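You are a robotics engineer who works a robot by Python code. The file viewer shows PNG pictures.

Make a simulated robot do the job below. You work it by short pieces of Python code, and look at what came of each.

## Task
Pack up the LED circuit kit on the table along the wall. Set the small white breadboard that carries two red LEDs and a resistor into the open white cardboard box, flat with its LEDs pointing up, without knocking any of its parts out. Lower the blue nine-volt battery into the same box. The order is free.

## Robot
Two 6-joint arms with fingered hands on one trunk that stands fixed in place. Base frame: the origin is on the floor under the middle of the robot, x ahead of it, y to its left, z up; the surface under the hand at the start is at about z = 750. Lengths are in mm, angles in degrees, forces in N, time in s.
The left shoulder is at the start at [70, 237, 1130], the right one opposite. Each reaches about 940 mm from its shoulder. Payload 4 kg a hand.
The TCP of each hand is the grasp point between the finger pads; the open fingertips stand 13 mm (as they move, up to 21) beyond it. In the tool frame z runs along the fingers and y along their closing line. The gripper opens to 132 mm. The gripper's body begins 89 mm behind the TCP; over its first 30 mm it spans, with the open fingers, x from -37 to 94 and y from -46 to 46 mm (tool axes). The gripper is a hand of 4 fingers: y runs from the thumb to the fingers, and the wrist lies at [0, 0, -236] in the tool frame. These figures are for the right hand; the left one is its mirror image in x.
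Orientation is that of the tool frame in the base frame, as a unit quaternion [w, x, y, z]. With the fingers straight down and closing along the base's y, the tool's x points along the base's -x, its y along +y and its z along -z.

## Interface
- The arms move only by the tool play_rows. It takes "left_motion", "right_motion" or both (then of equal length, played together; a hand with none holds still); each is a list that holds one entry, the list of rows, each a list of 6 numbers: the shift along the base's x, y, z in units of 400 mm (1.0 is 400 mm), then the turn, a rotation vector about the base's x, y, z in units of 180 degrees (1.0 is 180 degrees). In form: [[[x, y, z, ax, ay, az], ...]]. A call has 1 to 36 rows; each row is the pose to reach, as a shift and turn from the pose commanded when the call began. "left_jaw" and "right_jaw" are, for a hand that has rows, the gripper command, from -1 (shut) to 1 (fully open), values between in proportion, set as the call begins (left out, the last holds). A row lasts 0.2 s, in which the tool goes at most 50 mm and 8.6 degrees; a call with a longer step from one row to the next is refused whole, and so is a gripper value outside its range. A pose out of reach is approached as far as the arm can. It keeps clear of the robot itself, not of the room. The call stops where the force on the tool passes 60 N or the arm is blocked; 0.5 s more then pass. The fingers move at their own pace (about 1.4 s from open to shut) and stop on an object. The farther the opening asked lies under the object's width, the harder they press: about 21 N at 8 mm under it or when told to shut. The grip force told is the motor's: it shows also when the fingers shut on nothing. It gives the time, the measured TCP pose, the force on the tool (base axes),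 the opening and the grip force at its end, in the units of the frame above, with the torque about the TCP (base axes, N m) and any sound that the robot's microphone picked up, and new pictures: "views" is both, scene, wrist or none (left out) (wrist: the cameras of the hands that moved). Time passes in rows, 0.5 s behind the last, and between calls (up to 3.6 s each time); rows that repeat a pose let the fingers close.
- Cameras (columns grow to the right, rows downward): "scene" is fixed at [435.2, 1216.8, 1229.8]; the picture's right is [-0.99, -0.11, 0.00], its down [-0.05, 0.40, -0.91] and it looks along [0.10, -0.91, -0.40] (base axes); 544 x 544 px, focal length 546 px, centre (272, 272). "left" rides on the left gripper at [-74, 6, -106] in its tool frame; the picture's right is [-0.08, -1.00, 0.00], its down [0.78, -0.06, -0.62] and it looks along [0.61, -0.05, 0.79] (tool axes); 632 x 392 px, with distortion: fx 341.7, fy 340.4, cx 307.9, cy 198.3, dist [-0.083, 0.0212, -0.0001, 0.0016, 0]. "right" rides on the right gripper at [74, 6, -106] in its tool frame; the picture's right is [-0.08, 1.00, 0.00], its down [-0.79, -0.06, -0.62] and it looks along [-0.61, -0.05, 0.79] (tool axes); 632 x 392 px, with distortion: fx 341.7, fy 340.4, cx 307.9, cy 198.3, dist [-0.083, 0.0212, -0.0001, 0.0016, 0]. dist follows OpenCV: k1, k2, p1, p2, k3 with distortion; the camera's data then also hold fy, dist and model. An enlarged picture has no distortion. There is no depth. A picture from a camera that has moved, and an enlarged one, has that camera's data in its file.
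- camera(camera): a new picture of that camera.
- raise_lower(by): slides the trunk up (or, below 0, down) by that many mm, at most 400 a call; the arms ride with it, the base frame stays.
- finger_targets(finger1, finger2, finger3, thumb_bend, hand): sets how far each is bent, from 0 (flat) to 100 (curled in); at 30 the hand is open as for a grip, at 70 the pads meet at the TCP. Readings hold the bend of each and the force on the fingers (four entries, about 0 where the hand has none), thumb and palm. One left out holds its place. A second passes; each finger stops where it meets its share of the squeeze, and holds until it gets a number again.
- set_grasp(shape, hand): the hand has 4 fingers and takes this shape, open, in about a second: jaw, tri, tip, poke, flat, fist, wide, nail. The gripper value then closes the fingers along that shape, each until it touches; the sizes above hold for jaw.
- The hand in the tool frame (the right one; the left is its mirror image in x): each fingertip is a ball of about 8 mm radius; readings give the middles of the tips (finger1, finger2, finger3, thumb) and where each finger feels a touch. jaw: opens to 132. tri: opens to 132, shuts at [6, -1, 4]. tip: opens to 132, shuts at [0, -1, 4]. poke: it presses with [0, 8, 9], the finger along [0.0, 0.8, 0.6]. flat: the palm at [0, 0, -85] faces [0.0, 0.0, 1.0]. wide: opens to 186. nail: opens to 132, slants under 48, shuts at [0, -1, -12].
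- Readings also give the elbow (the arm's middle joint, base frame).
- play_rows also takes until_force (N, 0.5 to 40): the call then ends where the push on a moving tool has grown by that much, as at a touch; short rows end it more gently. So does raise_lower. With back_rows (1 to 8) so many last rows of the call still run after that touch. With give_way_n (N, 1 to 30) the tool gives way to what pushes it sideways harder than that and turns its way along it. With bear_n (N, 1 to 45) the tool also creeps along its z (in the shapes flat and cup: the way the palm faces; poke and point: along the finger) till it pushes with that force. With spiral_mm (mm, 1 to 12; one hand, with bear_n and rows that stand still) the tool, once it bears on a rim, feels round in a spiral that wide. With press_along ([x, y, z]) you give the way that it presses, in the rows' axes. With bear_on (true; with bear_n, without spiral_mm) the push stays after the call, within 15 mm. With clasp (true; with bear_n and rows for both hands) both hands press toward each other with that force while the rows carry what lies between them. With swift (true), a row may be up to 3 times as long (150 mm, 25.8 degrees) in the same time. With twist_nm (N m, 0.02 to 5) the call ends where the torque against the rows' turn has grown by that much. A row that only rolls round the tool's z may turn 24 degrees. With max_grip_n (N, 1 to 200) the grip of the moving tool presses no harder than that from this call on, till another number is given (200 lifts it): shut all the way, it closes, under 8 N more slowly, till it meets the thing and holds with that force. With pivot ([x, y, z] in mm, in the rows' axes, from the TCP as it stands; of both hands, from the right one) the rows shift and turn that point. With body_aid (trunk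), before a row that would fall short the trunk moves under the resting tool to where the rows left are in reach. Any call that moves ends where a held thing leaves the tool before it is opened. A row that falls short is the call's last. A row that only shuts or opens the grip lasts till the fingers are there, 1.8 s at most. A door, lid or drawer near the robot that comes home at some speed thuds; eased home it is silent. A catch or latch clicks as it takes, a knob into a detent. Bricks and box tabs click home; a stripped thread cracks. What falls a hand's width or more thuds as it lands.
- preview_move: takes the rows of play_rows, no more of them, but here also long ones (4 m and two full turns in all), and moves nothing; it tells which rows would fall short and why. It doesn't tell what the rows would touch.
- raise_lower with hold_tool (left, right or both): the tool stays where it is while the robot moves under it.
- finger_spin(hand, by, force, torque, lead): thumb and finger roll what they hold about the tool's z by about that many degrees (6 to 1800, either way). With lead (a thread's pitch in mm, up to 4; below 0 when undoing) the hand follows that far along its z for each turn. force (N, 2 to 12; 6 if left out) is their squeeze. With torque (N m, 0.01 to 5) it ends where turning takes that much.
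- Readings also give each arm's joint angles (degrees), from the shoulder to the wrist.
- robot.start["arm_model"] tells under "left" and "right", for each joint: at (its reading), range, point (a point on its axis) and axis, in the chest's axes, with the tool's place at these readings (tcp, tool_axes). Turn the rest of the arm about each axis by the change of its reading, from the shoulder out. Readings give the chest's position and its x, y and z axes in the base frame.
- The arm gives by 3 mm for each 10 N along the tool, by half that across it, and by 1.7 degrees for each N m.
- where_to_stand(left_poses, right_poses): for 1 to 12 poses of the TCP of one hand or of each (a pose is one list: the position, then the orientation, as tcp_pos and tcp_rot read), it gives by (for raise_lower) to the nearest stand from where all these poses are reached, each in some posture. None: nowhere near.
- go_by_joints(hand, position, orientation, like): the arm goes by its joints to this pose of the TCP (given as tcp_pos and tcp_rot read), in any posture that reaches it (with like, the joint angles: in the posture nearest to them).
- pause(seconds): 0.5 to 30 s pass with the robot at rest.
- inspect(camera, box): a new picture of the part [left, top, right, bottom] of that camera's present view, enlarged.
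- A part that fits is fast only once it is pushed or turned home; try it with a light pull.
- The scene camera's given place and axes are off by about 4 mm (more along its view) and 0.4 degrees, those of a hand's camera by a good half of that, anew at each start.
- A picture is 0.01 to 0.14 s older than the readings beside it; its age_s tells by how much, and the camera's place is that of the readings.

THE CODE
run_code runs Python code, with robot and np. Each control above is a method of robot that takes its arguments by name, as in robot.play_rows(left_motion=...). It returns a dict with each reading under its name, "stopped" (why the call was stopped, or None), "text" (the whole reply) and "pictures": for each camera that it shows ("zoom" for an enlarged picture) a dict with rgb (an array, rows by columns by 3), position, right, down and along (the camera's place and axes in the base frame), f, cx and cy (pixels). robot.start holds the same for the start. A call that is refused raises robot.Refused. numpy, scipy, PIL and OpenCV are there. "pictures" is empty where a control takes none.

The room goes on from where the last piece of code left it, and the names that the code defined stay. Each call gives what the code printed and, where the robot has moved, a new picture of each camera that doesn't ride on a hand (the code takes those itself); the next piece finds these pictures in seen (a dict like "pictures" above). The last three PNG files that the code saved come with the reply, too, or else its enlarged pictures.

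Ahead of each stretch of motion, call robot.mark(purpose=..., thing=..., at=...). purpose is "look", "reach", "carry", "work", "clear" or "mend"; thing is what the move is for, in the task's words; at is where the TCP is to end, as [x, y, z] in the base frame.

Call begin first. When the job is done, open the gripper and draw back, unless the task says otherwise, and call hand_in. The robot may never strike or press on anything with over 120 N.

Request:
begin()

```text
The code runs in /workdir/runs/start0.
clock: 0.0
left_tcp_pos: [385.4, 530.0, 1092.5]
left_tcp_rot: [0.0, 0.0, 1.0, 0.0]
left_contact_force: [0.8, -0.5, 0.1]
left_ft_torque: [0.0, 0.04, 0.01]
left_finger_gap: 131.9
left_finger_force: 0.0
left_shape: jaw
left_bend: [30.0, 30.0, 30.0, 30.0]
left_finger forces: [0.1, 0.1, 0.0, 0.0, 0.0, 0.0]
left_fingertips: [[-23.0, 74.0, 5.6], [0.1, 74.0, 5.1], [22.9, 74.7, 5.5], [0.0, -76.5, 3.8]]
left_joint angles: [24.9, 99.3, 0.0, 105.6, -74.2, 111.5, -73.5]
left_elbow: [71.9, 587.5, 1196.3]
right_tcp_pos: [666.0, 6.3, 1172.4]
right_tcp_rot: [-0.001, 0.001, 1.0, 0.0]
right_contact_force: [0.1, 0.2, 1.2]
right_ft_torque: [0.01, 0.0, -0.01]
right_finger_gap: 131.9
right_finger_force: 0.0
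right_shape: jaw
right_bend: [30.0, 30.0, 30.0, 30.0]
right_finger forces: [0.0, 0.1, 0.0, 0.0, 0.0, 0.0]
right_fingertips: [[23.4, 73.5, 4.9], [-0.5, 73.8, 4.9], [-22.5, 73.7, 5.2], [-0.3, -74.6, 4.0]]
right_joint angles: [113.2, -20.4, 0.0, 3.5, 8.7, -115.2, -67.4]
right_elbow: [366.4, -110.7, 1288.0]
trunk travel left (down, up): [-613.0, 327.0]
chest position: [0.6, 0.2, 1129.9]
chest axes: [[1.0, 0.0002, -0.0003], [-0.0002, 1.0, -0.0002], [0.0003, 0.0002, 1.0]]
at 0 s; pictures: scene
```

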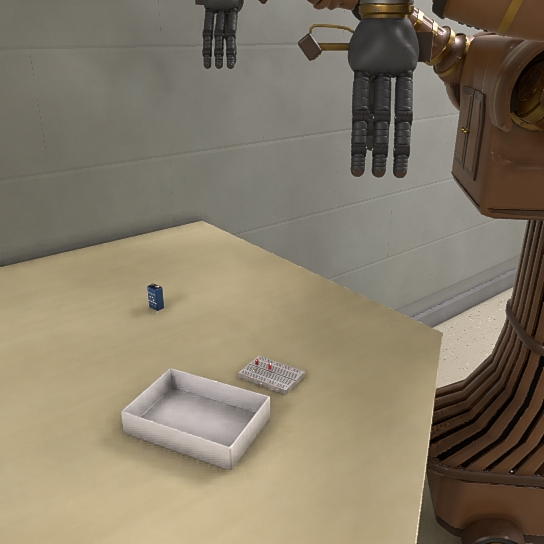

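```python
import json
from PIL import Image
print({k:(v if k not in('pictures','text') else None) for k,v in robot.start.items()})
sc=robot.start['pictures']['scene']
print({k:v for k,v in sc.items() if k!='rgb'})
L=robot.camera(camera='left'); R=robot.camera(camera='right')
for n,r in (('left',L),('right',R)):
    p=r['pictures'][n]; print({k:v for k,v in p.items() if k!='rgb'})
    Image.fromarray(p['rgb']).resize((1264,784)).save(n+'.png')
z=robot.inspect(camera='scene',box=[110,270,320,480])
Image.fromarray(z['pictures']['zoom']['rgb']).save('z.png')
print({k:v for k,v in z['pictures']['zoom'].items() if k!='rgb'}, z['pictures']['zoom']['rgb'].shape)
```

```text
{'stopped': None, 'text': None, 'clock': 0.0, 'left_tcp_pos': [385.4, 530.0, 1092.5], 'left_tcp_rot': [0.0, 0.0, 1.0, 0.0], 'left_contact_force': [0.8, -0.5, 0.1], 'left_ft_torque': [0.0, 0.04, 0.01], 'left_finger_gap': 131.9, 'left_finger_force': 0.0, 'left_shape': 'jaw', 'left_bend': [30.0, 30.0, 30.0, 30.0], 'left_finger forces': [0.1, 0.1, 0.0, 0.0, 0.0, 0.0], 'left_fingertips': [[-23.0, 74.0, 5.6], [0.1, 74.0, 5.1], [22.9, 74.7, 5.5], [0.0, -76.5, 3.8]], 'left_joint angles': [24.9, 99.3, 0.0, 105.6, -74.2, 111.5, -73.5], 'left_elbow': [71.9, 587.5, 1196.3], 'right_tcp_pos': [666.0, 6.3, 1172.4], 'right_tcp_rot': [-0.001, 0.001, 1.0, 0.0], 'right_contact_force': [0.1, 0.2, 1.2], 'right_ft_torque': [0.01, 0.0, -0.01], 'right_finger_gap': 131.9, 'right_finger_force': 0.0, 'right_shape': 'jaw', 'right_bend': [30.0, 30.0, 30.0, 30.0], 'right_finger forces': [0.0, 0.1, 0.0, 0.0, 0.0, 0.0], 'right_fingertips': [[23.4, 73.5, 4.9], [-0.5, 73.8, 4.9], [-22.5, 73.7, 5.2], [-0.3, -74.6, 4.0]], 'right_joint angles': [113.2, -20.4, 0.0, 3.5, 8.7, -115.2, -67.4], 'right_elbow': [366.4, -110.7, 1288.0], 'trunk travel left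 (down, up)': [-613.0, 327.0], 'chest position': [0.6, 0.2, 1129.9], 'chest axes': [[1.0, 0.0002, -0.0003], [-0.0002, 1.0, -0.0002], [0.0003, 0.0002, 1.0]], 'pictures': None, 'arm_model': {'left': {'at': [24.91, 99.27, 0.0, 105.62, -74.2, 111.49, -73.46], 'range': [[-66.0, 170.0], [-23.0, 147.0], [0.0, 0.0], [2.0, 144.0], [-164.0, 164.0], [-115.0, 115.0], [-172.0, 172.0]], 'point': [[69.6, 163.6, 0.3], [69.6, 236.5, 0.3], [62.4, 342.6, 16.0], [73.7, 590.2, 65.9], [176.7, 590.9, 113.9], [383.8, 529.1, 199.1], [383.9, 529.2, 144.1]], 'axis': [[0.0, -1.0, -0.0002], [0.9068, -0.0001, 0.4215], [0.0, 0.0, 0.0], [0.416, 0.1612, -0.895], [-0.8916, 0.2659, -0.3665], [0.2854, 0.9584, 0.0011], [-0.0005, -0.0009, 1.0]], 'slides': [False, False, False, False, False, False, False], 'tcp': [384.0, 529.3, -37.3], 'tool_axes': [[-1.0, 0.0007, -0.0005], [0.0007, 1.0, 0.0009], [0.0005, 0.0009, -1.0]]}, 'right': {'at': [113.23, -20.36, 0.0, 3.5, 8.72, -115.16, -67.45], 'range': [[-66.0, 170.0], [-23.0, 147.0], [0.0, 0.0], [2.0, 144.0], [-164.0, 164.0], [-115.0, 115.0], [-172.0, 172.0]], 'point': [[69.6, -164.0, 0.2], [69.6, -236.9, 0.2], [162.3, -199.5, 40.0], [366.0, -112.3, 161.6], [471.4, -73.7, 180.1], [665.5, 7.0, 279.0], [665.5, 7.0, 224.0]], 'axis': [[0.0, -1.0, -0.0002], [0.3946, 0.0002, -0.9188], [0.0, 0.0, 0.0], [0.3196, -0.9376, 0.1371], [0.8357, 0.3472, 0.4255], [0.3836, -0.9235, 0.0], [0.0003, 0.0002, -1.0]], 'slides': [False, False, False, False, False, False, False], 'tcp': [665.6, 7.0, 42.6], 'tool_axes': [[-1.0, -0.0001, -0.0003], [-0.0001, 1.0, 0.0002], [0.0003, 0.0002, -1.0]]}}}
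{'position': array([ 435.2, 1216.8, 1229.8]), 'right': array([-0.9938, -0.1116,  0.    ]), 'down': array([-0.0451,  0.4017, -0.9147]), 'along': array([ 0.1021, -0.909 , -0.4042]), 'f': 546.3, 'cx': 272.0, 'cy': 272.0, 'age_s': 0.041}
{'position': array([ 457.2,  536.1, 1197.6]), 'right': array([ 7.72e-02, -9.97e-01,  6.00e-04]), 'down': array([-0.7844, -0.0604,  0.6173]), 'along': array([-0.6154, -0.0482, -0.7867]), 'f': 341.7, 'cx': 307.9, 'cy': 198.3, 'fy': 340.4, 'dist': array([-0.083 ,  0.0212, -0.0001,  0.0016,  0.    ]), 'model': 'radial', 'age_s': 0.032}
{'position': array([ 592.7,   13.7, 1277.9]), 'right': array([ 7.870e-02,  9.969e-01, -1.000e-04]), 'down': array([ 0.7855, -0.062 ,  0.6158]), 'along': array([ 0.6139, -0.0485, -0.7879]), 'f': 341.7, 'cx': 307.9, 'cy': 198.3, 'fy': 340.4, 'dist': array([-0.083 ,  0.0212, -0.0001,  0.0016,  0.    ]), 'model': 'radial', 'age_s': 0.034}
{'position': array([ 435.2, 1216.8, 1229.8]), 'right': array([-0.9938, -0.1116,  0.    ]), 'down': array([-0.0451,  0.4017, -0.9147]), 'along': array([ 0.1021, -0.909 , -0.4042]), 'f': 1415.1, 'cx': 419.7, 'cy': 5.2, 'age_s': 0.041} (544, 544, 3)
at 0 s; pictures: left.png, right.png, z.png
```

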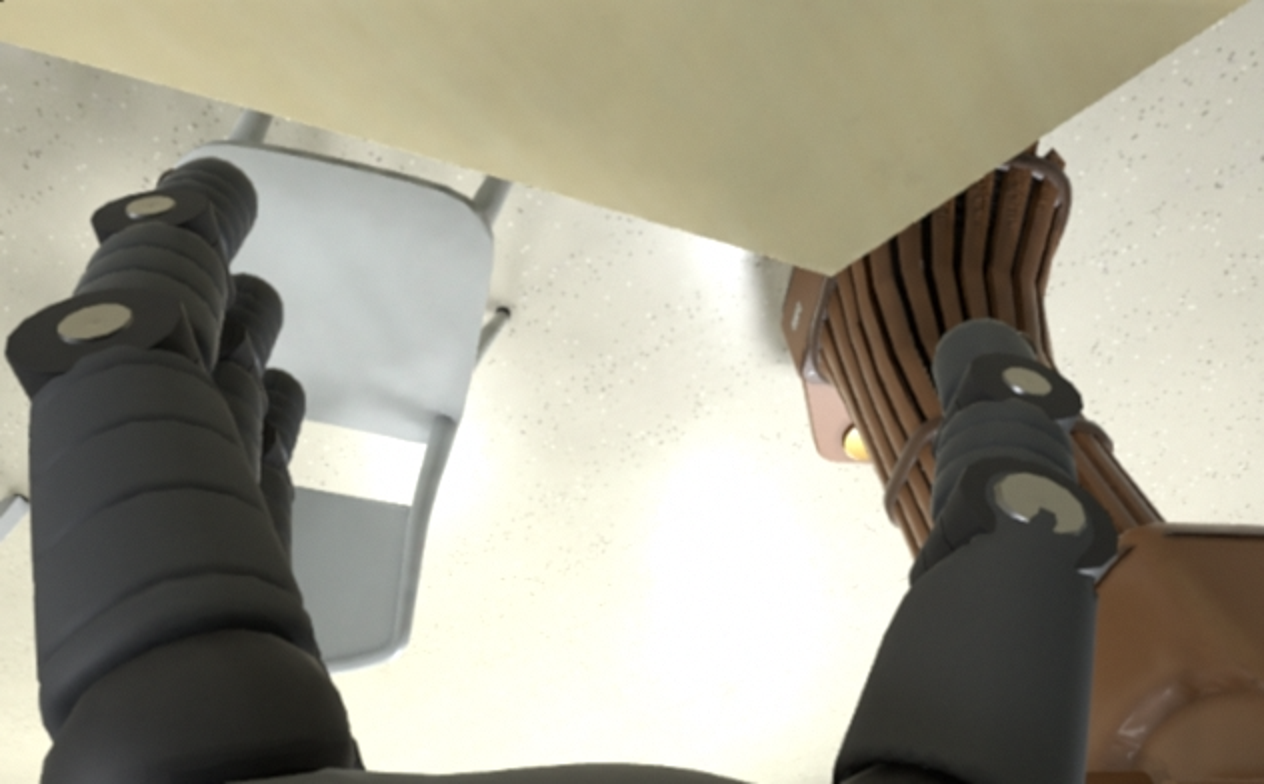

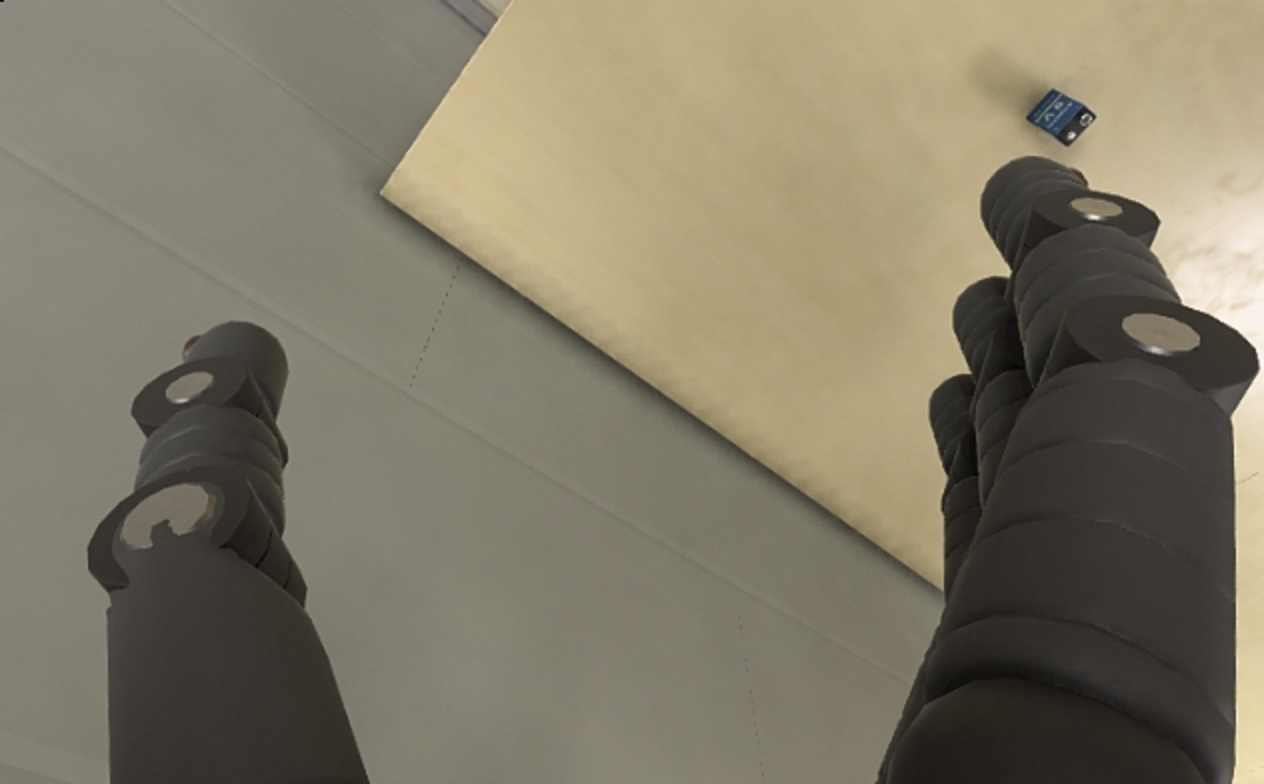

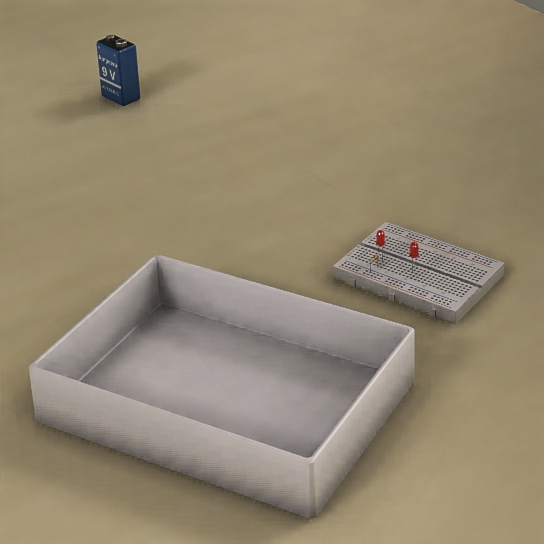

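```python
def zoom(cam,box,name=None):
    z=robot.inspect(camera=cam,box=box)['pictures']['zoom']
    if name:
        im=Image.fromarray(z['rgb']); im.resize((im.width*2,im.height*2),Image.LANCZOS).save(name)
    return z
zb=zoom('scene',[225,330,315,420],'zb.png')
zt=zoom('scene',[110,255,200,345],'zt.png')
zr=zoom('right',[480,10,580,110],'zr.png')
for z in (zb,zt,zr): print({k:v for k,v in z.items() if k!='rgb'}, z['rgb'].shape)
```

```text
{'position': array([ 435.2, 1216.8, 1229.8]), 'right': array([-0.9938, -0.1116,  0.    ]), 'down': array([-0.0451,  0.4017, -0.9147]), 'along': array([ 0.1021, -0.909 , -0.4042]), 'f': 3301.8, 'cx': 284.1, 'cy': -350.6, 'age_s': 0.041} (544, 544, 3)
{'position': array([ 435.2, 1216.8, 1229.8]), 'right': array([-0.9938, -0.1116,  0.    ]), 'down': array([-0.0451,  0.4017, -0.9147]), 'along': array([ 0.1021, -0.909 , -0.4042]), 'f': 3301.8, 'cx': 979.2, 'cy': 102.8, 'age_s': 0.041} (544, 544, 3)
{'position': array([ 592.7,   13.7, 1277.9]), 'right': array([ 7.870e-02,  9.969e-01, -1.000e-04]), 'down': array([ 0.7855, -0.062 ,  0.6158]), 'along': array([ 0.6139, -0.0485, -0.7879]), 'f': 1202.8, 'cx': -503.3, 'cy': 708.8, 'age_s': 0.034} (389, 632, 3)
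at 0 s; pictures: zb.png, zt.png, zr.png
```

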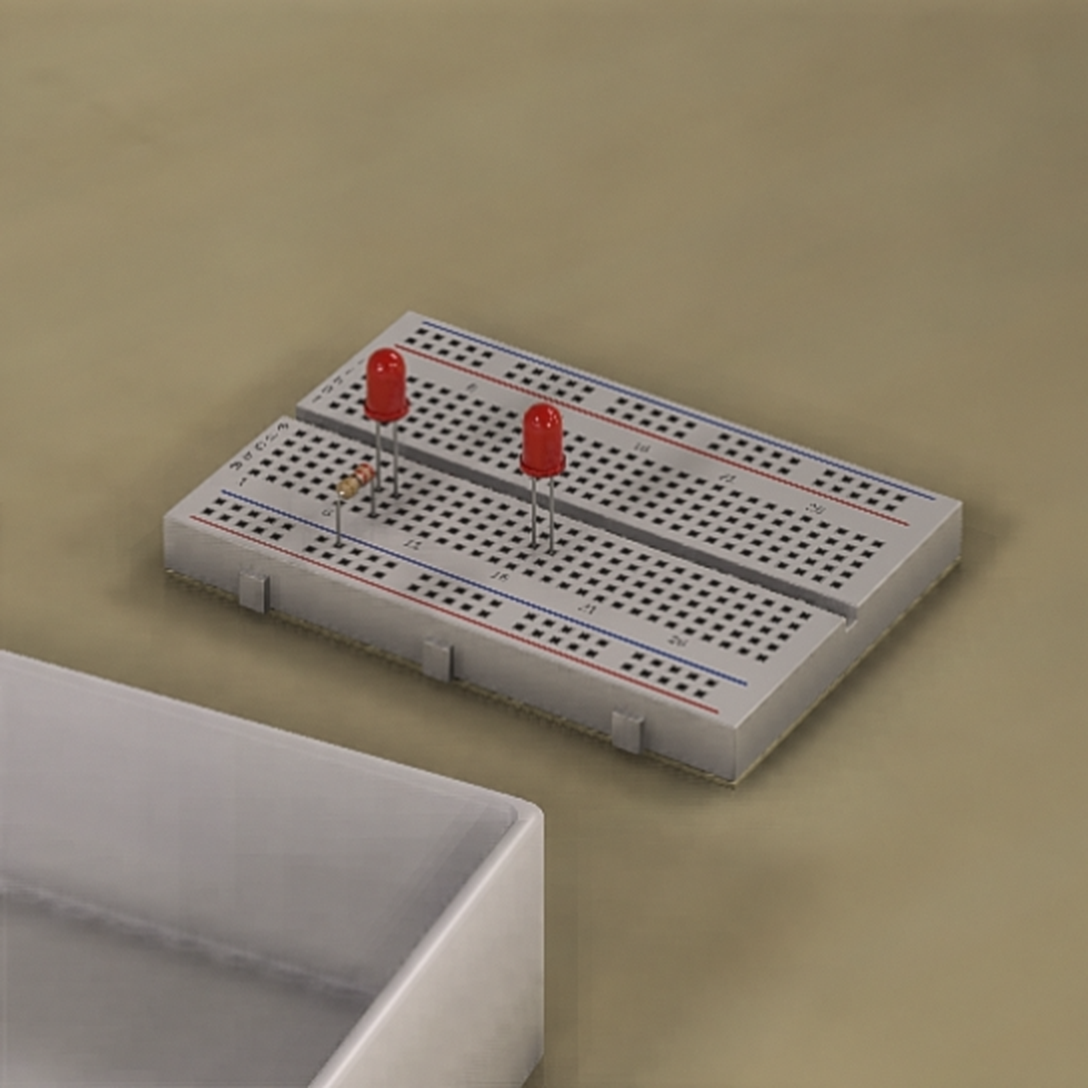

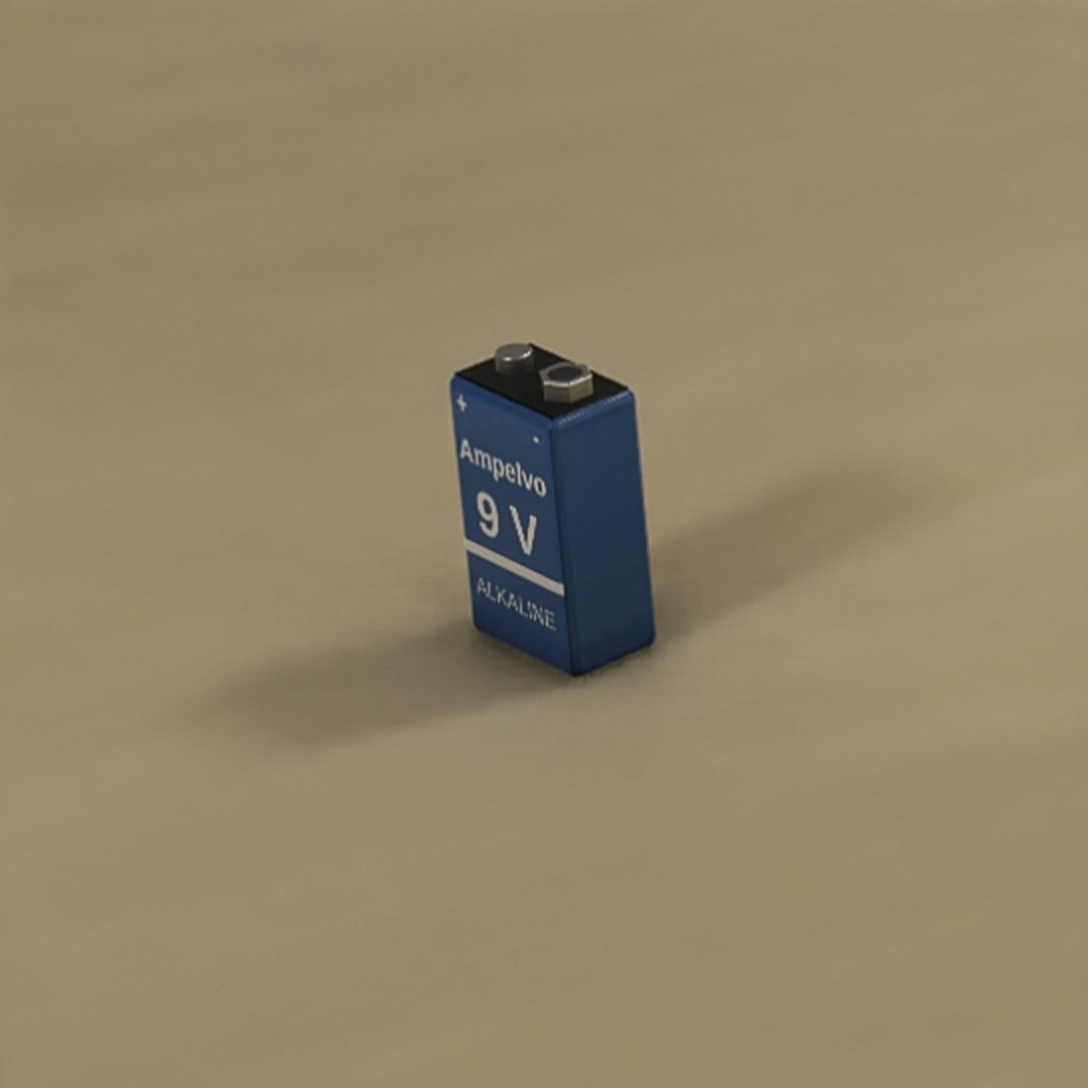

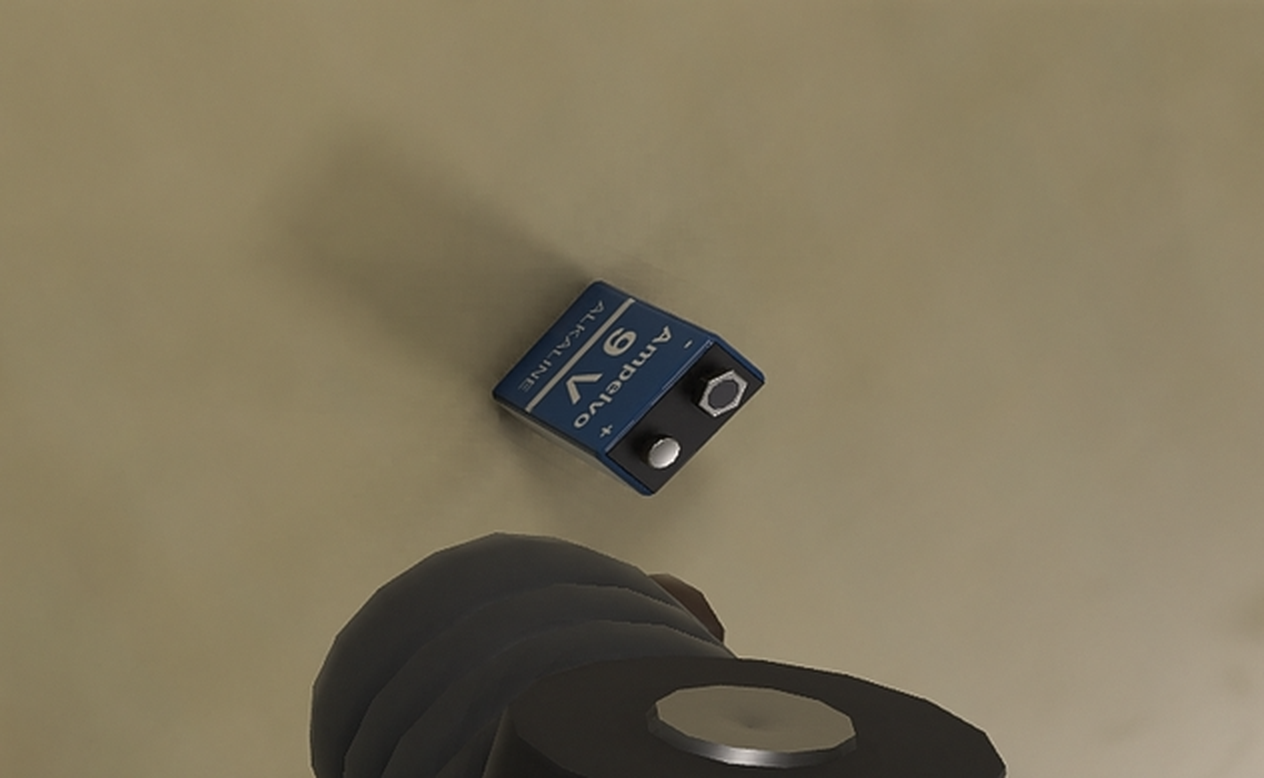

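```python
np.set_printoptions(precision=1,suppress=True)
def ray(p,u,v,s=1):
    u=(u+0.5)/s-0.5; v=(v+0.5)/s-0.5
    if 'dist' in p and p.get('dist') is not None:
        import cv2
        K=np.array([[p['f'],0,p['cx']],[0,p['fy'],p['cy']],[0,0,1.]])
        a,b=cv2.undistortPoints(np.array([[[u,v]]],float),K,np.array(p['dist'],float))[0,0]
    else: a,b=(u-p['cx'])/p['f'],(v-p['cy'])/p['f']
    d=p['along']+a*p['right']+b*p['down']
    return np.array(p['position'],float),d/np.linalg.norm(d)
def onz(p,u,v,z,s=1):
    o,d=ray(p,u,v,s); return o+d*(z-o[2])/d[2]
def tri(*rs):
    A=sum(np.eye(3)-np.outer(d,d) for o,d in rs); b=sum((np.eye(3)-np.outer(d,d))@o for o,d in rs)
    x=np.linalg.solve(A,b); return x,[round(float(np.linalg.norm(np.cross(x-o,d))),1) for o,d in rs]
print('plus',tri(ray(zt,514,351,2),ray(zr,664,453,2)))
print('minus',tri(ray(zt,567,373,2),ray(zr,724,392,2)))
print('table corner',tri(ray(sc,202,221),ray(R['pictures']['right'],381,192,2)))
print('table corner2',tri(ray(sc,442,333),ray(L['pictures']['left'],832,275,2)))
for Z in (750,):
    print('bat bottom',[onz(zt,*q,Z,2) for q in ((474,626),(577,677),(655,642))])
    print('bat bottom R',[onz(zr,*q,Z,2) for q in ((492,396),(598,279))])
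    print('bb bottom',[onz(zb,*q,Z,2) for q in ((165,570),(735,783),(962,560))])
    t=[onz(zb,*q,Z+9,2) for q in ((164,517),(736,728),(962,503),(410,311))]
    print('bb top',t,[np.linalg.norm(t[i]-t[i-1]) for i in range(4)])
zx=zoom('scene',[115,340,280,505],'zx.png')
```

```text
plus (array([758.3, 324.7, 797.2]), [1.4, 1.4])
minus (array([747.6, 332.1, 797.4]), [1.4, 1.4])
table corner (array([ 784.5, -192.4,  746.9]), [3.9, 3.9])
table corner2 (array([232.1, 357.9, 746.2]), [0.4, 0.4])
bat bottom [array([770.1, 326.1, 750. ]), array([748.8, 340.9, 750. ]), array([740.2, 328.2, 750. ])]
bat bottom R [array([758.3, 314.8, 750. ]), array([736.7, 329.4, 750. ])]
bb bottom [array([562.7, 534.7, 750. ]), array([487.9, 570.3, 750. ]), array([463.6, 521.4, 750. ])]
bb top [array([562.3, 536.3, 759. ]), array([487.7, 571.8, 759. ]), array([463.8, 522.1, 759. ]), array([538.2, 486.1, 759. ])] [np.float64(55.61953377393165), np.float64(82.62897249506834), np.float64(55.10559513704413), np.float64(82.62407534065122)]
at 0 s; pictures: zx.png
```

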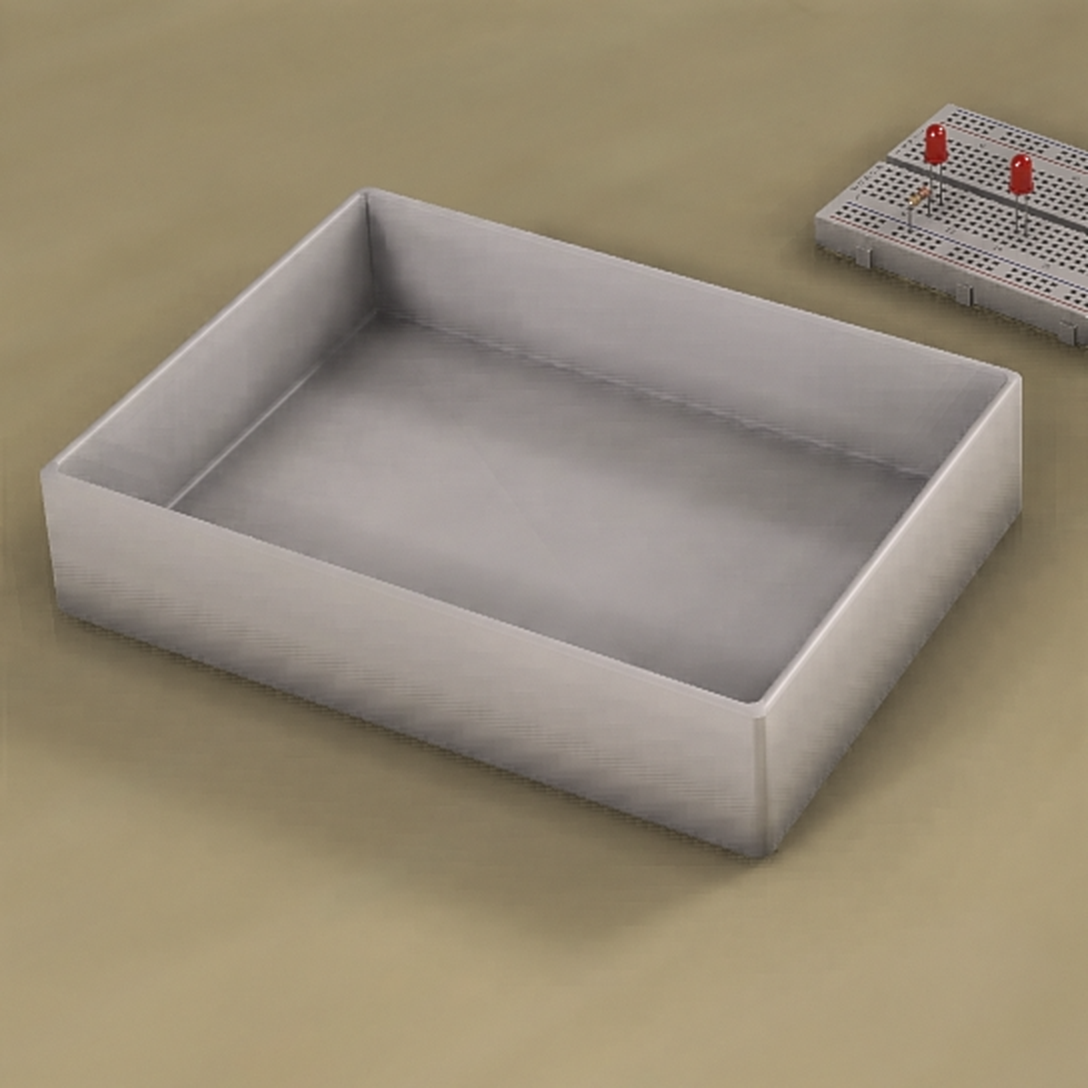

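```python
for Z in (750,748):
    b=[onz(zx,*q,Z,2) for q in ((57,608),(768,860),(1022,513))]
    print('bottom',b)
    for h in (38,40,42):
        t=[onz(zx,*q,Z+h,2) for q in ((39,470),(762,716),(1024,375),(366,185))]
        print(h,t,np.array([np.linalg.norm(t[i]-t[i-1]) for i in range(4)]))
print([onz(zb,*q,759,2) for q in ((386,493),(542,549),(338,545),(373,515))])
for q,qq in (((386,493),(386,348)),((542,549),(542,403))):
    p=onz(zb,*q,759,2); o,d=ray(zb,*qq,2); t=np.dot((p-o)[:2],d[:2])/np.dot(d[:2],d[:2]); print(o+t*d)
```

```text
bottom [array([691.3, 673.8, 750. ]), array([539.2, 724.9, 750. ]), array([504.7, 623.6, 750. ])]
38 [array([688.6, 679. , 788. ]), array([538.1, 730.2, 788. ]), array([503.7, 628.2, 788. ]), array([653.4, 577.3, 788. ])] [107.6 159.  107.6 158.1]
40 [array([687.5, 681.4, 790. ]), array([537.7, 732.4, 790. ]), array([503.4, 630.9, 790. ]), array([652.4, 580.2, 790. ])] [107.1 158.3 107.2 157.4]
42 [array([686.4, 683.9, 792. ]), array([537.2, 734.6, 792. ]), array([503. , 633.6, 792. ]), array([651.4, 583.1, 792. ])] [106.7 157.5 106.7 156.7]
bottom [array([692.4, 671.5, 748. ]), array([539.6, 722.9, 748. ]), array([505. , 621.1, 748. ])]
38 [array([689.8, 676.6, 786. ]), array([538.6, 728. , 786. ]), array([504. , 625.6, 786. ]), array([654.3, 574.4, 786. ])] [108.1 159.7 108.1 158.8]
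40 [array([688.6, 679. , 788. ]), array([538.1, 730.2, 788. ]), array([503.7, 628.2, 788. ]), array([653.4, 577.3, 788. ])] [107.6 159.  107.6 158.1]
42 [array([687.5, 681.4, 790. ]), array([537.7, 732.4, 790. ]), array([503.4, 630.9, 790. ]), array([652.4, 580.2, 790. ])] [107.1 158.3 107.2 157.4]
[array([535.6, 528. , 759. ]), array([514.8, 537.9, 759. ]), array([539.9, 539.8, 759. ]), array([536.5, 532.9, 759. ])]
[535.4 527.9 780.3]
[514.7 537.9 780.3]
at 0 s; pictures: none, as the robot has not moved
```

```python
from scipy.spatial.transform import Rotation as Rot
def q2R(q): return Rot.from_quat([q[1],q[2],q[3],q[0]])
def R2q(r): x,y,z,w=r.as_quat(); return [float(w),float(x),float(y),float(z)]
R0=q2R([0,0,1,0])
def down(yaw): return Rot.from_euler('z',yaw,degrees=True)*R0
cur={'p':np.array(robot.start['left_tcp_pos']),'R':q2R(robot.start['left_tcp_rot'])}
def mk(ps,Rs):
    return [[[float(v) for v in np.r_[(np.array(p)-cur['p'])/400,(r*cur['R'].inv()).as_rotvec()/np.pi]] for p,r in zip(ps,Rs)]]
def bez(ctrl,t):
    c=[np.array(x,float) for x in ctrl]
    while len(c)>1: c=[(1-t)*a+t*b for a,b in zip(c,c[1:])]
    return c[0]
def path(ctrl,R1,n,r0=0.,r1=1.):
    ctrl=[cur['p']]+list(ctrl)
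    tt=np.linspace(0,1,400); P=np.array([bez(ctrl,t) for t in tt]); s=np.r_[0,np.cumsum(np.linalg.norm(np.diff(P,axis=0),axis=1))]; s/=max(s[-1],1e-9)
    rv=(R1*cur['R'].inv()).as_rotvec(); ps=[];Rs=[]
    for i in range(1,n+1):
        u=i/n; e=0.5-0.5*np.cos(np.pi*u)
        ps.append(bez(ctrl,np.interp(e,s,tt)))
        w=np.clip((u-r0)/(r1-r0),0,1); w=0.5*w+0.5*(0.5-0.5*np.cos(np.pi*w))
        Rs.append(Rot.from_rotvec(rv*w)*cur['R'])
    return ps,Rs
def steps(ps,Rs):
    P=[cur['p']]+list(ps); Q=[cur['R']]+list(Rs)
    return max(np.linalg.norm(a-b) for a,b in zip(P,P[1:])),max(np.degrees((b*a.inv()).magnitude()) for a,b in zip(Q,Q[1:]))
def jaw(g): return float(-1+2*g/132)
def show(r):
    print({k:r[k] for k in r if k in('stopped','clock') or k.startswith('left') or 'sound' in k})
def go(ps,Rs,**kw):
    r=robot.play_rows(left_motion=mk(ps,Rs),**kw)
    if r['stopped']: cur['p']=np.array(r['left_tcp_pos']); cur['R']=q2R(r['left_tcp_rot'])
    else: cur['p']=np.array(ps[-1],float); cur['R']=Rs[-1]
    print(r['text']); return r
for name,p,y in (('board',[513,529,770],-25.5),('A',[572,657,772],-18.6),('B1',[572,657,772],-108.6),('B2',[572,657,772],71.4),('bat',[753,328,790],-34.4),('batplace',[640,635,792],-18.6)):
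    print(name,robot.preview_move(left_motion=mk([p],[down(y)]))['text'])
zh=zoom('scene',[290,0,470,190],'zh.png')
```

```text
board left hand would fall short: row 1 (row 1: joint 5 at its end (1 is at the shoulder); short by 297.0 mm and 22.0 degrees; another posture of the arm reaches the last pose; with body_aid the robot looks for a place from which the rows are in reach)
left fingertips at the last pose, as now bent (base frame): [[565.0, 585.0, 765.0], [544.0, 595.0, 765.0], [523.0, 605.0, 765.0], [479.0, 460.0, 766.0]]
A left hand would fall short: row 1 (row 1: joint 1 at its end (1 is at the shoulder); short by 20.0 mm and 1.0 degrees; another posture of the arm reaches the last pose; with body_aid the robot looks for a place from which the rows are in reach)
left fingertips at the last pose, as now bent (base frame): [[616.0, 719.0, 767.0], [595.0, 727.0, 767.0], [573.0, 734.0, 767.0], [547.0, 585.0, 768.0]]
B1 left hand would fall short: row 1 (row 1: joint 6 at its end (1 is at the shoulder); short by 130.0 mm and 36.0 degrees; another posture of the arm reaches the last pose; with body_aid the robot looks for a place from which the rows are in reach)
left fingertips at the last pose, as now bent (base frame): [[634.0, 611.0, 767.0], [641.0, 633.0, 767.0], [648.0, 655.0, 767.0], [499.0, 681.0, 768.0]]
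B2 left hand would fall short: row 1 (row 1: joint 1 at its end (1 is at the shoulder); short by 20.0 mm and 3.0 degrees; another posture of the arm reaches the last pose; with body_aid the robot looks for a place from which the rows are in reach)
left fingertips at the last pose, as now bent (base frame): [[508.0, 702.0, 767.0], [501.0, 680.0, 767.0], [493.0, 658.0, 767.0], [643.0, 632.0, 768.0]]
bat left hand would fall short: row 1 (row 1: joint 2 at its end (1 is at the shoulder); short by 281.0 mm and 19.0 degrees; another posture of the arm reaches the last pose; with body_aid the robot looks for a place from which the rows are in reach)
left fingertips at the last pose, as now bent (base frame): [[813.0, 376.0, 785.0], [794.0, 389.0, 785.0], [775.0, 402.0, 785.0], [709.0, 265.0, 786.0]]
batplace left hand would fall short: row 1 (row 1: joint 1 at its end (1 is at the shoulder); short by 53.0 mm and 2.0 degrees; another posture of the arm reaches the last pose; with body_aid the robot looks for a place from which the rows are in reach)
left fingertips at the last pose, as now bent (base frame): [[684.0, 697.0, 787.0], [663.0, 705.0, 787.0], [641.0, 712.0, 787.0], [615.0, 563.0, 788.0]]
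at 0 s; pictures: scene, zh.png
```

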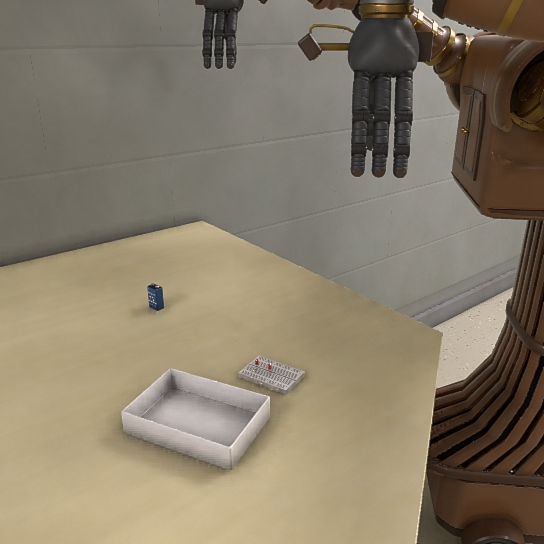

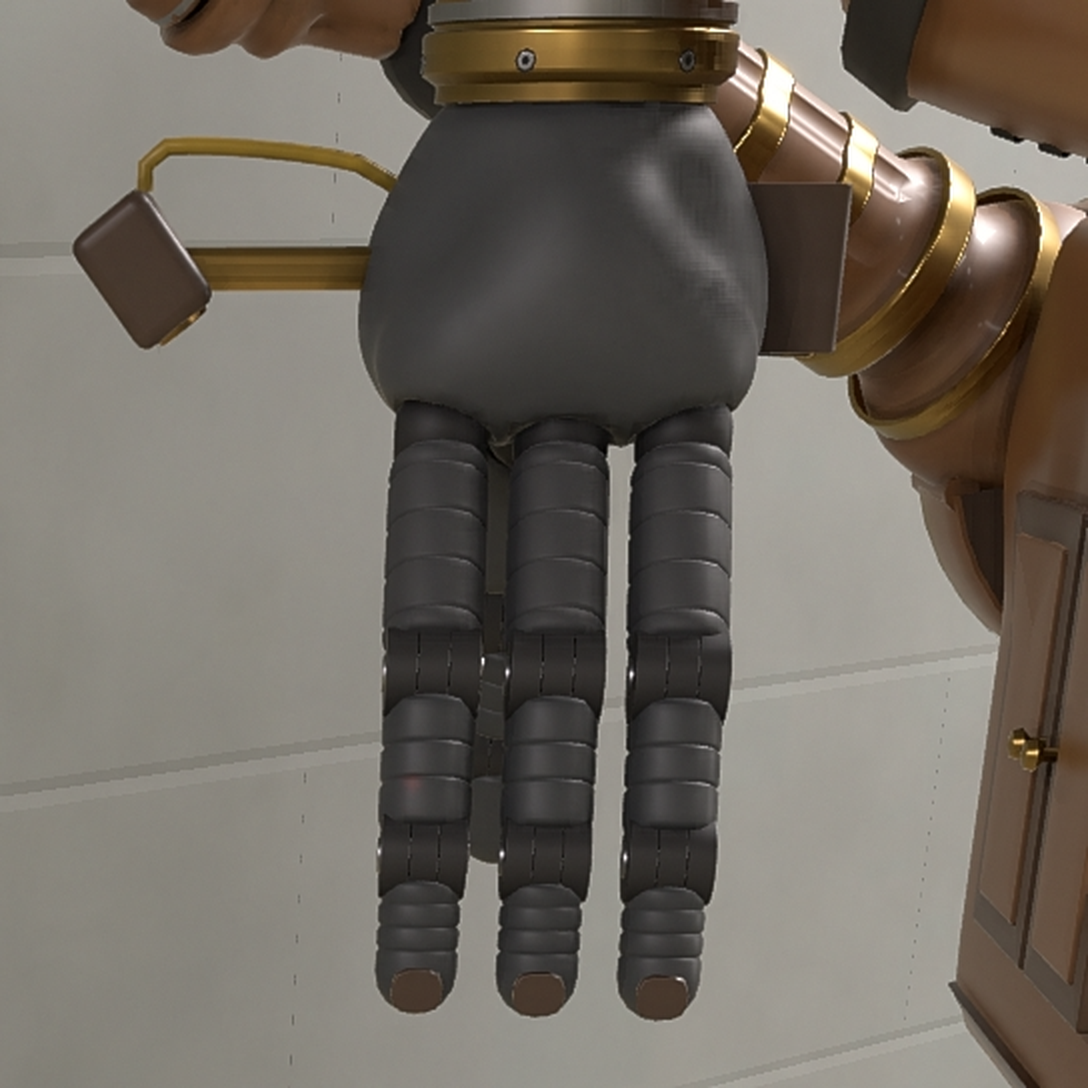

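```python
from scipy.optimize import least_squares
AM=robot.start['arm_model']['left']
act=[0,1,3,4,5,6]
at=np.array(AM['at']); rng=np.array(AM['range']); PT=np.array(AM['point']); AX=np.array(AM['axis'])
chest0=np.array(robot.start['chest position'])
TA=Rot.from_matrix(np.array(AM['tool_axes']).T)
def fk(q,dz=0,full=False):
    Rm=np.eye(3); t=np.zeros(3); pts=[]
    for i in range(7):
        pts.append(Rm@PT[i]+t+chest0+[0,0,dz])
        if i==2: continue
        r=Rot.from_rotvec(AX[i]/np.linalg.norm(AX[i])*np.radians(q[i]-at[i])).as_matrix()
        t=t+Rm@(PT[i]-r@PT[i]); Rm=Rm@r
    p=Rm@np.array(AM['tcp'])+t+chest0+[0,0,dz]
    return (p,Rot.from_matrix(Rm)*TA,pts) if full else (p,Rot.from_matrix(Rm)*TA)
def ik(p,Rt,q0,dz=0,bounds=True):
    def f(x):
        q=np.zeros(7); q[act]=x; a,b=fk(q,dz)
        return np.r_[a-p,200*(b*Rt.inv()).as_rotvec()]
    x0=np.array(q0,float)[act]
    if bounds: s=least_squares(f,np.clip(x0,rng[act,0]+.01,rng[act,1]-.01),bounds=(rng[act,0],rng[act,1]),max_nfev=60)
    else: s=least_squares(f,x0,max_nfev=60)
    q=np.zeros(7); q[act]=s.x; return q,np.linalg.norm(s.fun)
def allik(p,Rt,dz=0,n=25):
    rs=np.random.RandomState(0); out=[]
    for k in range(n):
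        q,e=ik(np.array(p,float),Rt,rng[:,0]+rs.rand(7)*(rng[:,1]-rng[:,0]),dz)
        if e<1 and not any(np.abs(q-o).max()<2 for o in out): out.append(q)
    return out
poses=(('start',[385.4,530,1092.5],0),('board',[513,529,770],-25.5),('A',[572,657,772],-18.6),('bat',[753,328,790],-34.4),('batplace',[640,635,792],-18.6))
for name,p,y in poses:
    print(name)
    for q in allik(p,down(y),n=16): print('   ',q,'elbow',fk(q,0,True)[2][3])
print(robot.where_to_stand(left_poses=[list(map(float,p))+R2q(down(y)) for n,p,y in poses[1:]]))
```

```text
start
    [ 24.3  99.9   0.  105.4 -73.8 110.8 -73.8] elbow [  73.3  589.7 1199.5]
    [  24.2  100.1    0.   105.4  106.3 -110.6  106.2] elbow [  73.1  589.6 1200.3]
board
    [  20.3   47.3    0.    88.6 -133.1  109.4 -116.6] elbow [184.2 499.9 913.1]
    [  20.4   47.3    0.    88.6   46.9 -109.4   63.4] elbow [184.3 499.9 913.1]
    [ -51.6  132.7    0.    88.6  -46.    39.3 -117.1] elbow [ 280.3  499.9 1256.7]
A
    [  45.8   43.4    0.    47.6 -150.8  100.8 -136.8] elbow [278.9 482.9 971.2]
    [  45.8   43.4    0.    47.5   29.2 -100.8   43.2] elbow [279.  482.9 971.3]
bat
    [ 68.9   7.7   0.   25.2   2.8 -94.3  48.6] elbow [ 412.9  284.8 1031.8]
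batplace
    [ 73.1  34.7   0.   11.3   9.5 -87.4  37.4] elbow [ 361.2  440.8 1074.8]
{'stopped': None, 'text': 'by: None', 'by': None, 'pictures': {}}
at 0 s; pictures: scene
```

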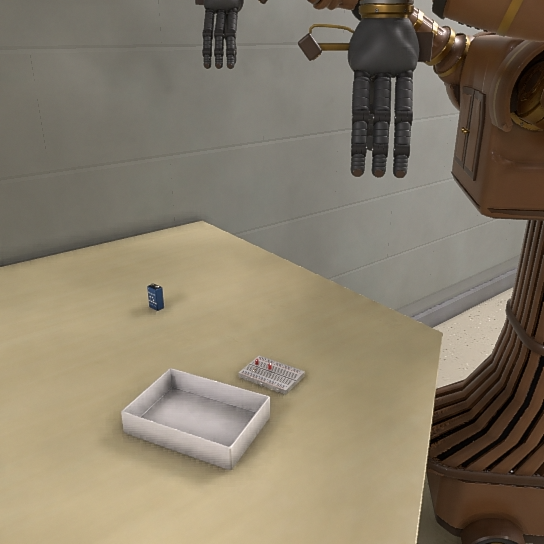

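```python
def ori(yaw,tilt=0,roll=0): return down(yaw)*Rot.from_euler('y',tilt,degrees=True)*Rot.from_euler('x',roll,degrees=True)
qs=[20,47,0,88,-133,109,-116]
for dz in (0,60,120):
    print('dz',dz)
    for name,p,y in (('hover',[513,529,860],-25.5),('board',[513,529,770],-25.5),('carry',[513,529,825],-25.5),('Aup',[572,657,825],-18.6),('A',[572,657,772],-18.6),('Afar',[620,641,772],-18.6),('B',[572,657,772],71.4),('Bfar',[620,641,772],71.4)):
        q,e=ik(np.array(p),down(y),qs,dz,False); print('  ',name,q,round(e,1))
    for tilt in (-35,-20,0,20):
        for y in (-34.4,55.6):
            q,e=ik(np.array([753,328,790]),ori(y,tilt),[60,10,0,30,-170,95,-130],dz,False); print('   bat',y,tilt,ori(y,tilt).apply([0,0,100]),q,round(e,1))
```

```text
dz 0
   hover [  28.3   50.6    0.    91.9 -128.5  119.5 -113.8] 0.0
   board [  20.3   47.3    0.    88.6 -133.1  109.4 -116.6] 0.0
   carry [  24.7   49.7    0.    91.1 -129.9  115.4 -114.6] 0.0
   Aup [  48.8   44.8    0.    51.3 -151.   107.2 -136.1] 0.0
   A [  45.8   43.4    0.    47.6 -150.8  100.8 -136.8] 0.0
   Afar [  59.9   37.     0.    29.1 -162.4   94.1 -140.4] 0.0
   B [  45.8   43.4    0.    47.6 -150.8  100.8  -46.7] 0.0
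   Bfar [  59.8   37.     0.    29.2 -162.4   94.1  -50.4] 0.0
   bat -34.4 -35 [ 47.3 -32.4 -81.9] [  40.5   19.2    0.    68.8 -142.    83.2 -128.9] 0.0
   bat 55.6 -35 [ 32.4  47.3 -81.9] [  44.7   -2.2    0.    65.  -210.3   88.8  -38.2] 0.0
   bat -34.4 -20 [ 28.2 -19.3 -94. ] [  50.    14.     0.    58.2 -157.2   93.7 -129.5] 0.0
   bat 55.6 -20 [ 19.3  28.2 -94. ] [  52.3    2.4    0.    55.6 -194.6   95.7  -39.2] 0.0
   bat -34.4 0 [   0.    0. -100.] [  68.8    7.7    0.    25.3 -177.2   94.4 -131.4] 0.0
   bat 55.6 0 [   0.    0. -100.] [  68.8    7.7    0.    25.5 -177.2   94.4  -41.4] 0.0
   bat -34.4 20 [-28.2  19.3 -94. ] [  76.2    3.4    0.    10.2 -191.4   94.1 -128.7] 37.1
   bat 55.6 20 [-19.3 -28.2 -94. ] [  75.7   12.2    0.    10.2 -163.3   93.4  -45.5] 33.5
dz 60
   hover [  22.5   48.7    0.    90.1 -131.2  112.6 -115.4] 0.0
   board [  17.3   43.6    0.    84.2 -137.5  103.1 -119.6] 0.0
   carry [  20.    47.     0.    88.3 -133.5  108.9 -116.8] 0.0
   Aup [  45.5   43.1    0.    46.9 -150.9   99.9 -136.9] 0.0
   A [  45.    41.     0.    39.9 -152.3   92.5 -138.9] 0.0
   Afar [  65.5   35.1    0.    10.2 -166.    79.6 -143.6] 2.3
   B [  44.9   41.     0.    39.9 -152.3   92.5  -48.8] 0.0
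   Bfar [  65.5   35.1    0.    10.2 -166.    79.6  -53.6] 2.2
   bat -34.4 -35 [ 47.3 -32.4 -81.9] [  38.2   18.     0.    62.9 -141.9   76.1 -133.1] 0.0
   bat 55.6 -35 [ 32.4  47.3 -81.9] [  42.5   -2.1    0.    58.8 -210.6   81.5  -34. ] 0.0
   bat -34.4 -20 [ 28.2 -19.3 -94. ] [  47.7   13.4    0.    52.4 -157.4   85.9 -131.9] 0.0
   bat 55.6 -20 [ 19.3  28.2 -94. ] [  50.2    2.3    0.    49.5 -194.6   87.8  -37. ] 0.0
   bat -34.4 0 [   0.    0. -100.] [  71.4    7.4    0.    10.2 -177.6   81.  -131.8] 3.5
   bat 55.6 0 [   0.    0. -100.] [  71.4    7.4    0.    10.2 -177.6   81.   -41.8] 3.4
   bat -34.4 20 [-28.2  19.3 -94. ] [  71.5    3.4    0.    10.2 -190.9   87.9 -127.7] 44.6
   bat 55.6 20 [-19.3 -28.2 -94. ] [  71.    11.9    0.    10.2 -162.6   87.2  -46.5] 41.1
dz 120
   hover [  18.6   45.5    0.    86.6 -135.2  106.2 -118. ] 0.0
   board [  15.9   39.4    0.    77.9 -142.1   96.5 -123.2] 0.0
   carry [  17.1   43.2    0.    83.7 -137.9  102.5 -119.9] 0.0
   Aup [  45.1   40.7    0.    38.6 -152.6   91.4 -139.2] 0.0
   A [  49.6   37.9    0.    23.8 -156.2   80.8 -143.3] 0.0
   Afar [  59.8   34.     0.    10.2 -163.2   72.1 -143.3] 14.3
   B [  49.5   38.     0.    23.9 -156.2   80.9  -53.3] 0.0
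   Bfar [  59.8   34.     0.    10.2 -163.2   72.1  -53.3] 14.2
   bat -34.4 -35 [ 47.3 -32.4 -81.9] [  37.6   16.7    0.    54.  -141.3   68.2 -138.5] 0.0
   bat 55.6 -35 [ 32.4  47.3 -81.9] [  42.2   -1.9    0.    49.2 -211.6   73.   -28.9] 0.0
   bat -34.4 -20 [ 28.2 -19.3 -94. ] [  47.5   12.6    0.    42.8 -157.5   76.6 -135.1] 0.0
   bat 55.6 -20 [ 19.3  28.2 -94. ] [  50.4    2.2    0.    39.1 -195.    77.9  -34.3] 0.0
   bat -34.4 0 [   0.    0. -100.] [  66.5    7.3    0.    10.2 -177.    73.8 -131.7] 14.4
   bat 55.6 0 [   0.    0. -100.] [  66.5    7.3    0.    10.2 -177.    73.8  -41.7] 14.4
   bat -34.4 20 [-28.2  19.3 -94. ] [  66.9    3.4    0.    10.2 -190.5   81.2 -126.8] 55.2
   bat 55.6 20 [-19.3 -28.2 -94. ] [  66.3   11.5    0.    10.2 -161.8   80.4  -47.4] 51.8
at 0 s; pictures: none, as the robot has not moved
```

```python
for p,t in (([513,529,880],-15),([513,529,870],-12),([513,529,860],-12)):
    q,e=ik(np.array(p),ori(-25.5,t),qs,0,False); print(p,t,q,e)
qh,e=ik(np.array([513,529,870]),ori(-25.5,-14),qs,0,False); print(qh)
for u in np.linspace(0,1,9):
    p,r,pts=fk(at+(qh-at)*u,0,True); print(p,r.apply([0,0,100]),pts[3])
for p,y,t in (([640,635,795],-18.6,-22),([640,635,850],-18.6,-22),([753,328,795],-34.4,-22),([753,328,870],-34.4,-22),([690,480,880],-26,-22),([513,529,812],-25.5,0),([520,545,820],-25.5,0)):
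    q,e=ik(np.array(p),ori(y,t),qs,0,False); print(p,t,q,round(e,1))
```

```text
[513, 529, 880] -15 [  12.5   71.7    0.    99.  -101.9   90.8 -106. ] 3.0143486440480534e-12
[513, 529, 870] -12 [  16.4   65.9    0.    97.7 -108.1   98.  -107.1] 3.6171494103438453e-13
[513, 529, 860] -12 [  15.3   65.5    0.    97.6 -108.6   96.9 -107.4] 4.4616130051822216e-14
[  13.2   69.4    0.    98.5 -104.4   92.7 -106.5]
[ 384.6  529.5 1092.6] [   0.1    0.1 -100. ] [  74.3  590.4 1195.8]
[ 405.7  532.9 1067.9] [  3.4  -1.7 -99.9] [  85.2  593.4 1174.4]
[ 425.5  535.4 1042.2] [  6.5  -3.4 -99.7] [  95.1  594.9 1152.4]
[ 444.1  536.8 1015.5] [  9.5  -5.  -99.4] [ 103.8  594.9 1129.8]
[461.1 537.3 987.9] [ 12.3  -6.5 -99. ] [ 111.4  593.3 1106.9]
[476.7 536.8 959.5] [ 15.   -7.7 -98.6] [ 117.8  590.3 1083.8]
[490.5 535.3 930.3] [ 17.4  -8.8 -98.1] [ 123.   585.7 1060.5]
[502.7 532.7 900.4] [ 19.7  -9.7 -97.6] [ 126.9  579.6 1037.4]
[513. 529. 870.] [ 21.8 -10.4 -97. ] [ 129.6  572.1 1014.4]
[640, 635, 795] -22 [  42.3   45.9    0.    51.9 -131.5   86.6 -134.4] 0.0
[640, 635, 850] -22 [  45.9   47.4    0.    55.2 -131.9   92.7 -132.1] 0.0
[753, 328, 795] -22 [  48.9   14.8    0.    60.4 -155.2   93.2 -129.1] 0.0
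[753, 328, 870] -22 [  54.1   15.3    0.    63.8 -155.1  101.5 -126.8] 0.0
[690, 480, 880] -22 [  47.6   33.9    0.    69.7 -140.4  102.1 -123.8] 0.0
[513, 529, 812] 0 [  23.5   49.2    0.    90.6 -130.5  114.  -115. ] 0.0
[520, 545, 820] 0 [  26.2   49.3    0.    87.2 -131.7  114.3 -117.8] 0.0
at 0 s; pictures: none, as the robot has not moved
```

```python
robot.mark(purpose='reach',thing='small white breadboard',at=[513,529,770])
Rh=ori(-25.5,-12)
qh,e=ik(np.array([510,530,865]),Rh,qs,0,False)
r=robot.go_by_joints(hand='left',position=[510,530,865],orientation=R2q(Rh),like=[float(v) for v in qh])
print(r['text'])
cur['p']=np.array([510,530,865.]); cur['R']=Rh
L1=robot.camera(camera='left')['pictures']['left']
Image.fromarray(L1['rgb']).resize((1264,784),Image.LANCZOS).save('left.png')
print({k:v for k,v in L1.items() if k!='rgb'})
```

```text
clock: 2.5
left_tcp_pos: [509.7, 529.4, 864.3]
left_tcp_rot: [0.102, 0.218, 0.97, -0.024]
left_contact_force: [0.5, -0.1, -0.2]
left_ft_torque: [0.0, -0.01, -0.05]
left_finger_gap: 132.0
left_finger_force: 0.0
left_shape: jaw
left_bend: [30.0, 30.0, 30.0, 30.0]
left_finger forces: [0.0, 0.0, 0.0, 0.0, 0.0, 0.1]
left_fingertips: [[-23.0, 74.0, 5.6], [0.1, 74.0, 5.1], [22.9, 74.7, 5.5], [0.0, -76.5, 3.8]]
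left_joint angles: [14.6, 67.1, 0.0, 98.0, -106.9, 96.0, -106.8]
left_elbow: [134.8, 566.2, 1004.3]
right_tcp_pos: [666.1, 6.0, 1172.6]
right_tcp_rot: [-0.001, 0.001, 1.0, 0.0]
right_contact_force: [-0.1, 1.1, -0.7]
right_ft_torque: [-0.03, -0.02, -0.02]
right_finger_gap: 131.9
right_finger_force: 0.0
right_shape: jaw
right_bend: [30.0, 30.0, 30.0, 30.0]
right_finger forces: [0.0, 0.0, 0.0, 0.1, 0.0, 0.0]
right_fingertips: [[23.4, 73.5, 4.9], [-0.5, 73.8, 4.9], [-22.5, 73.7, 5.2], [-0.3, -74.6, 4.0]]
right_joint angles: [113.2, -20.3, 0.0, 3.4, 8.7, -115.1, -67.5]
right_elbow: [366.6, -112.0, 1290.9]
trunk travel left (down, up): [-613.0, 327.0]
chest position: [0.5, -0.5, 1130.6]
chest axes: [[1.0, 0.0002, -0.0003], [-0.0002, 1.0, -0.0002], [0.0003, 0.0002, 1.0]]
{'position': array([557.8, 514.3, 983.3]), 'right': array([-0.4, -0.9,  0. ]), 'down': array([-0.8,  0.3,  0.4]), 'along': array([-0.4,  0.1, -0.9]), 'f': 341.7, 'cx': 307.9, 'cy': 198.3, 'fy': 340.4, 'dist': array([-0.1,  0. , -0. ,  0. ,  0. ]), 'model': 'radial', 'age_s': 0.044}
at 3 s; pictures: scene, left.png
```

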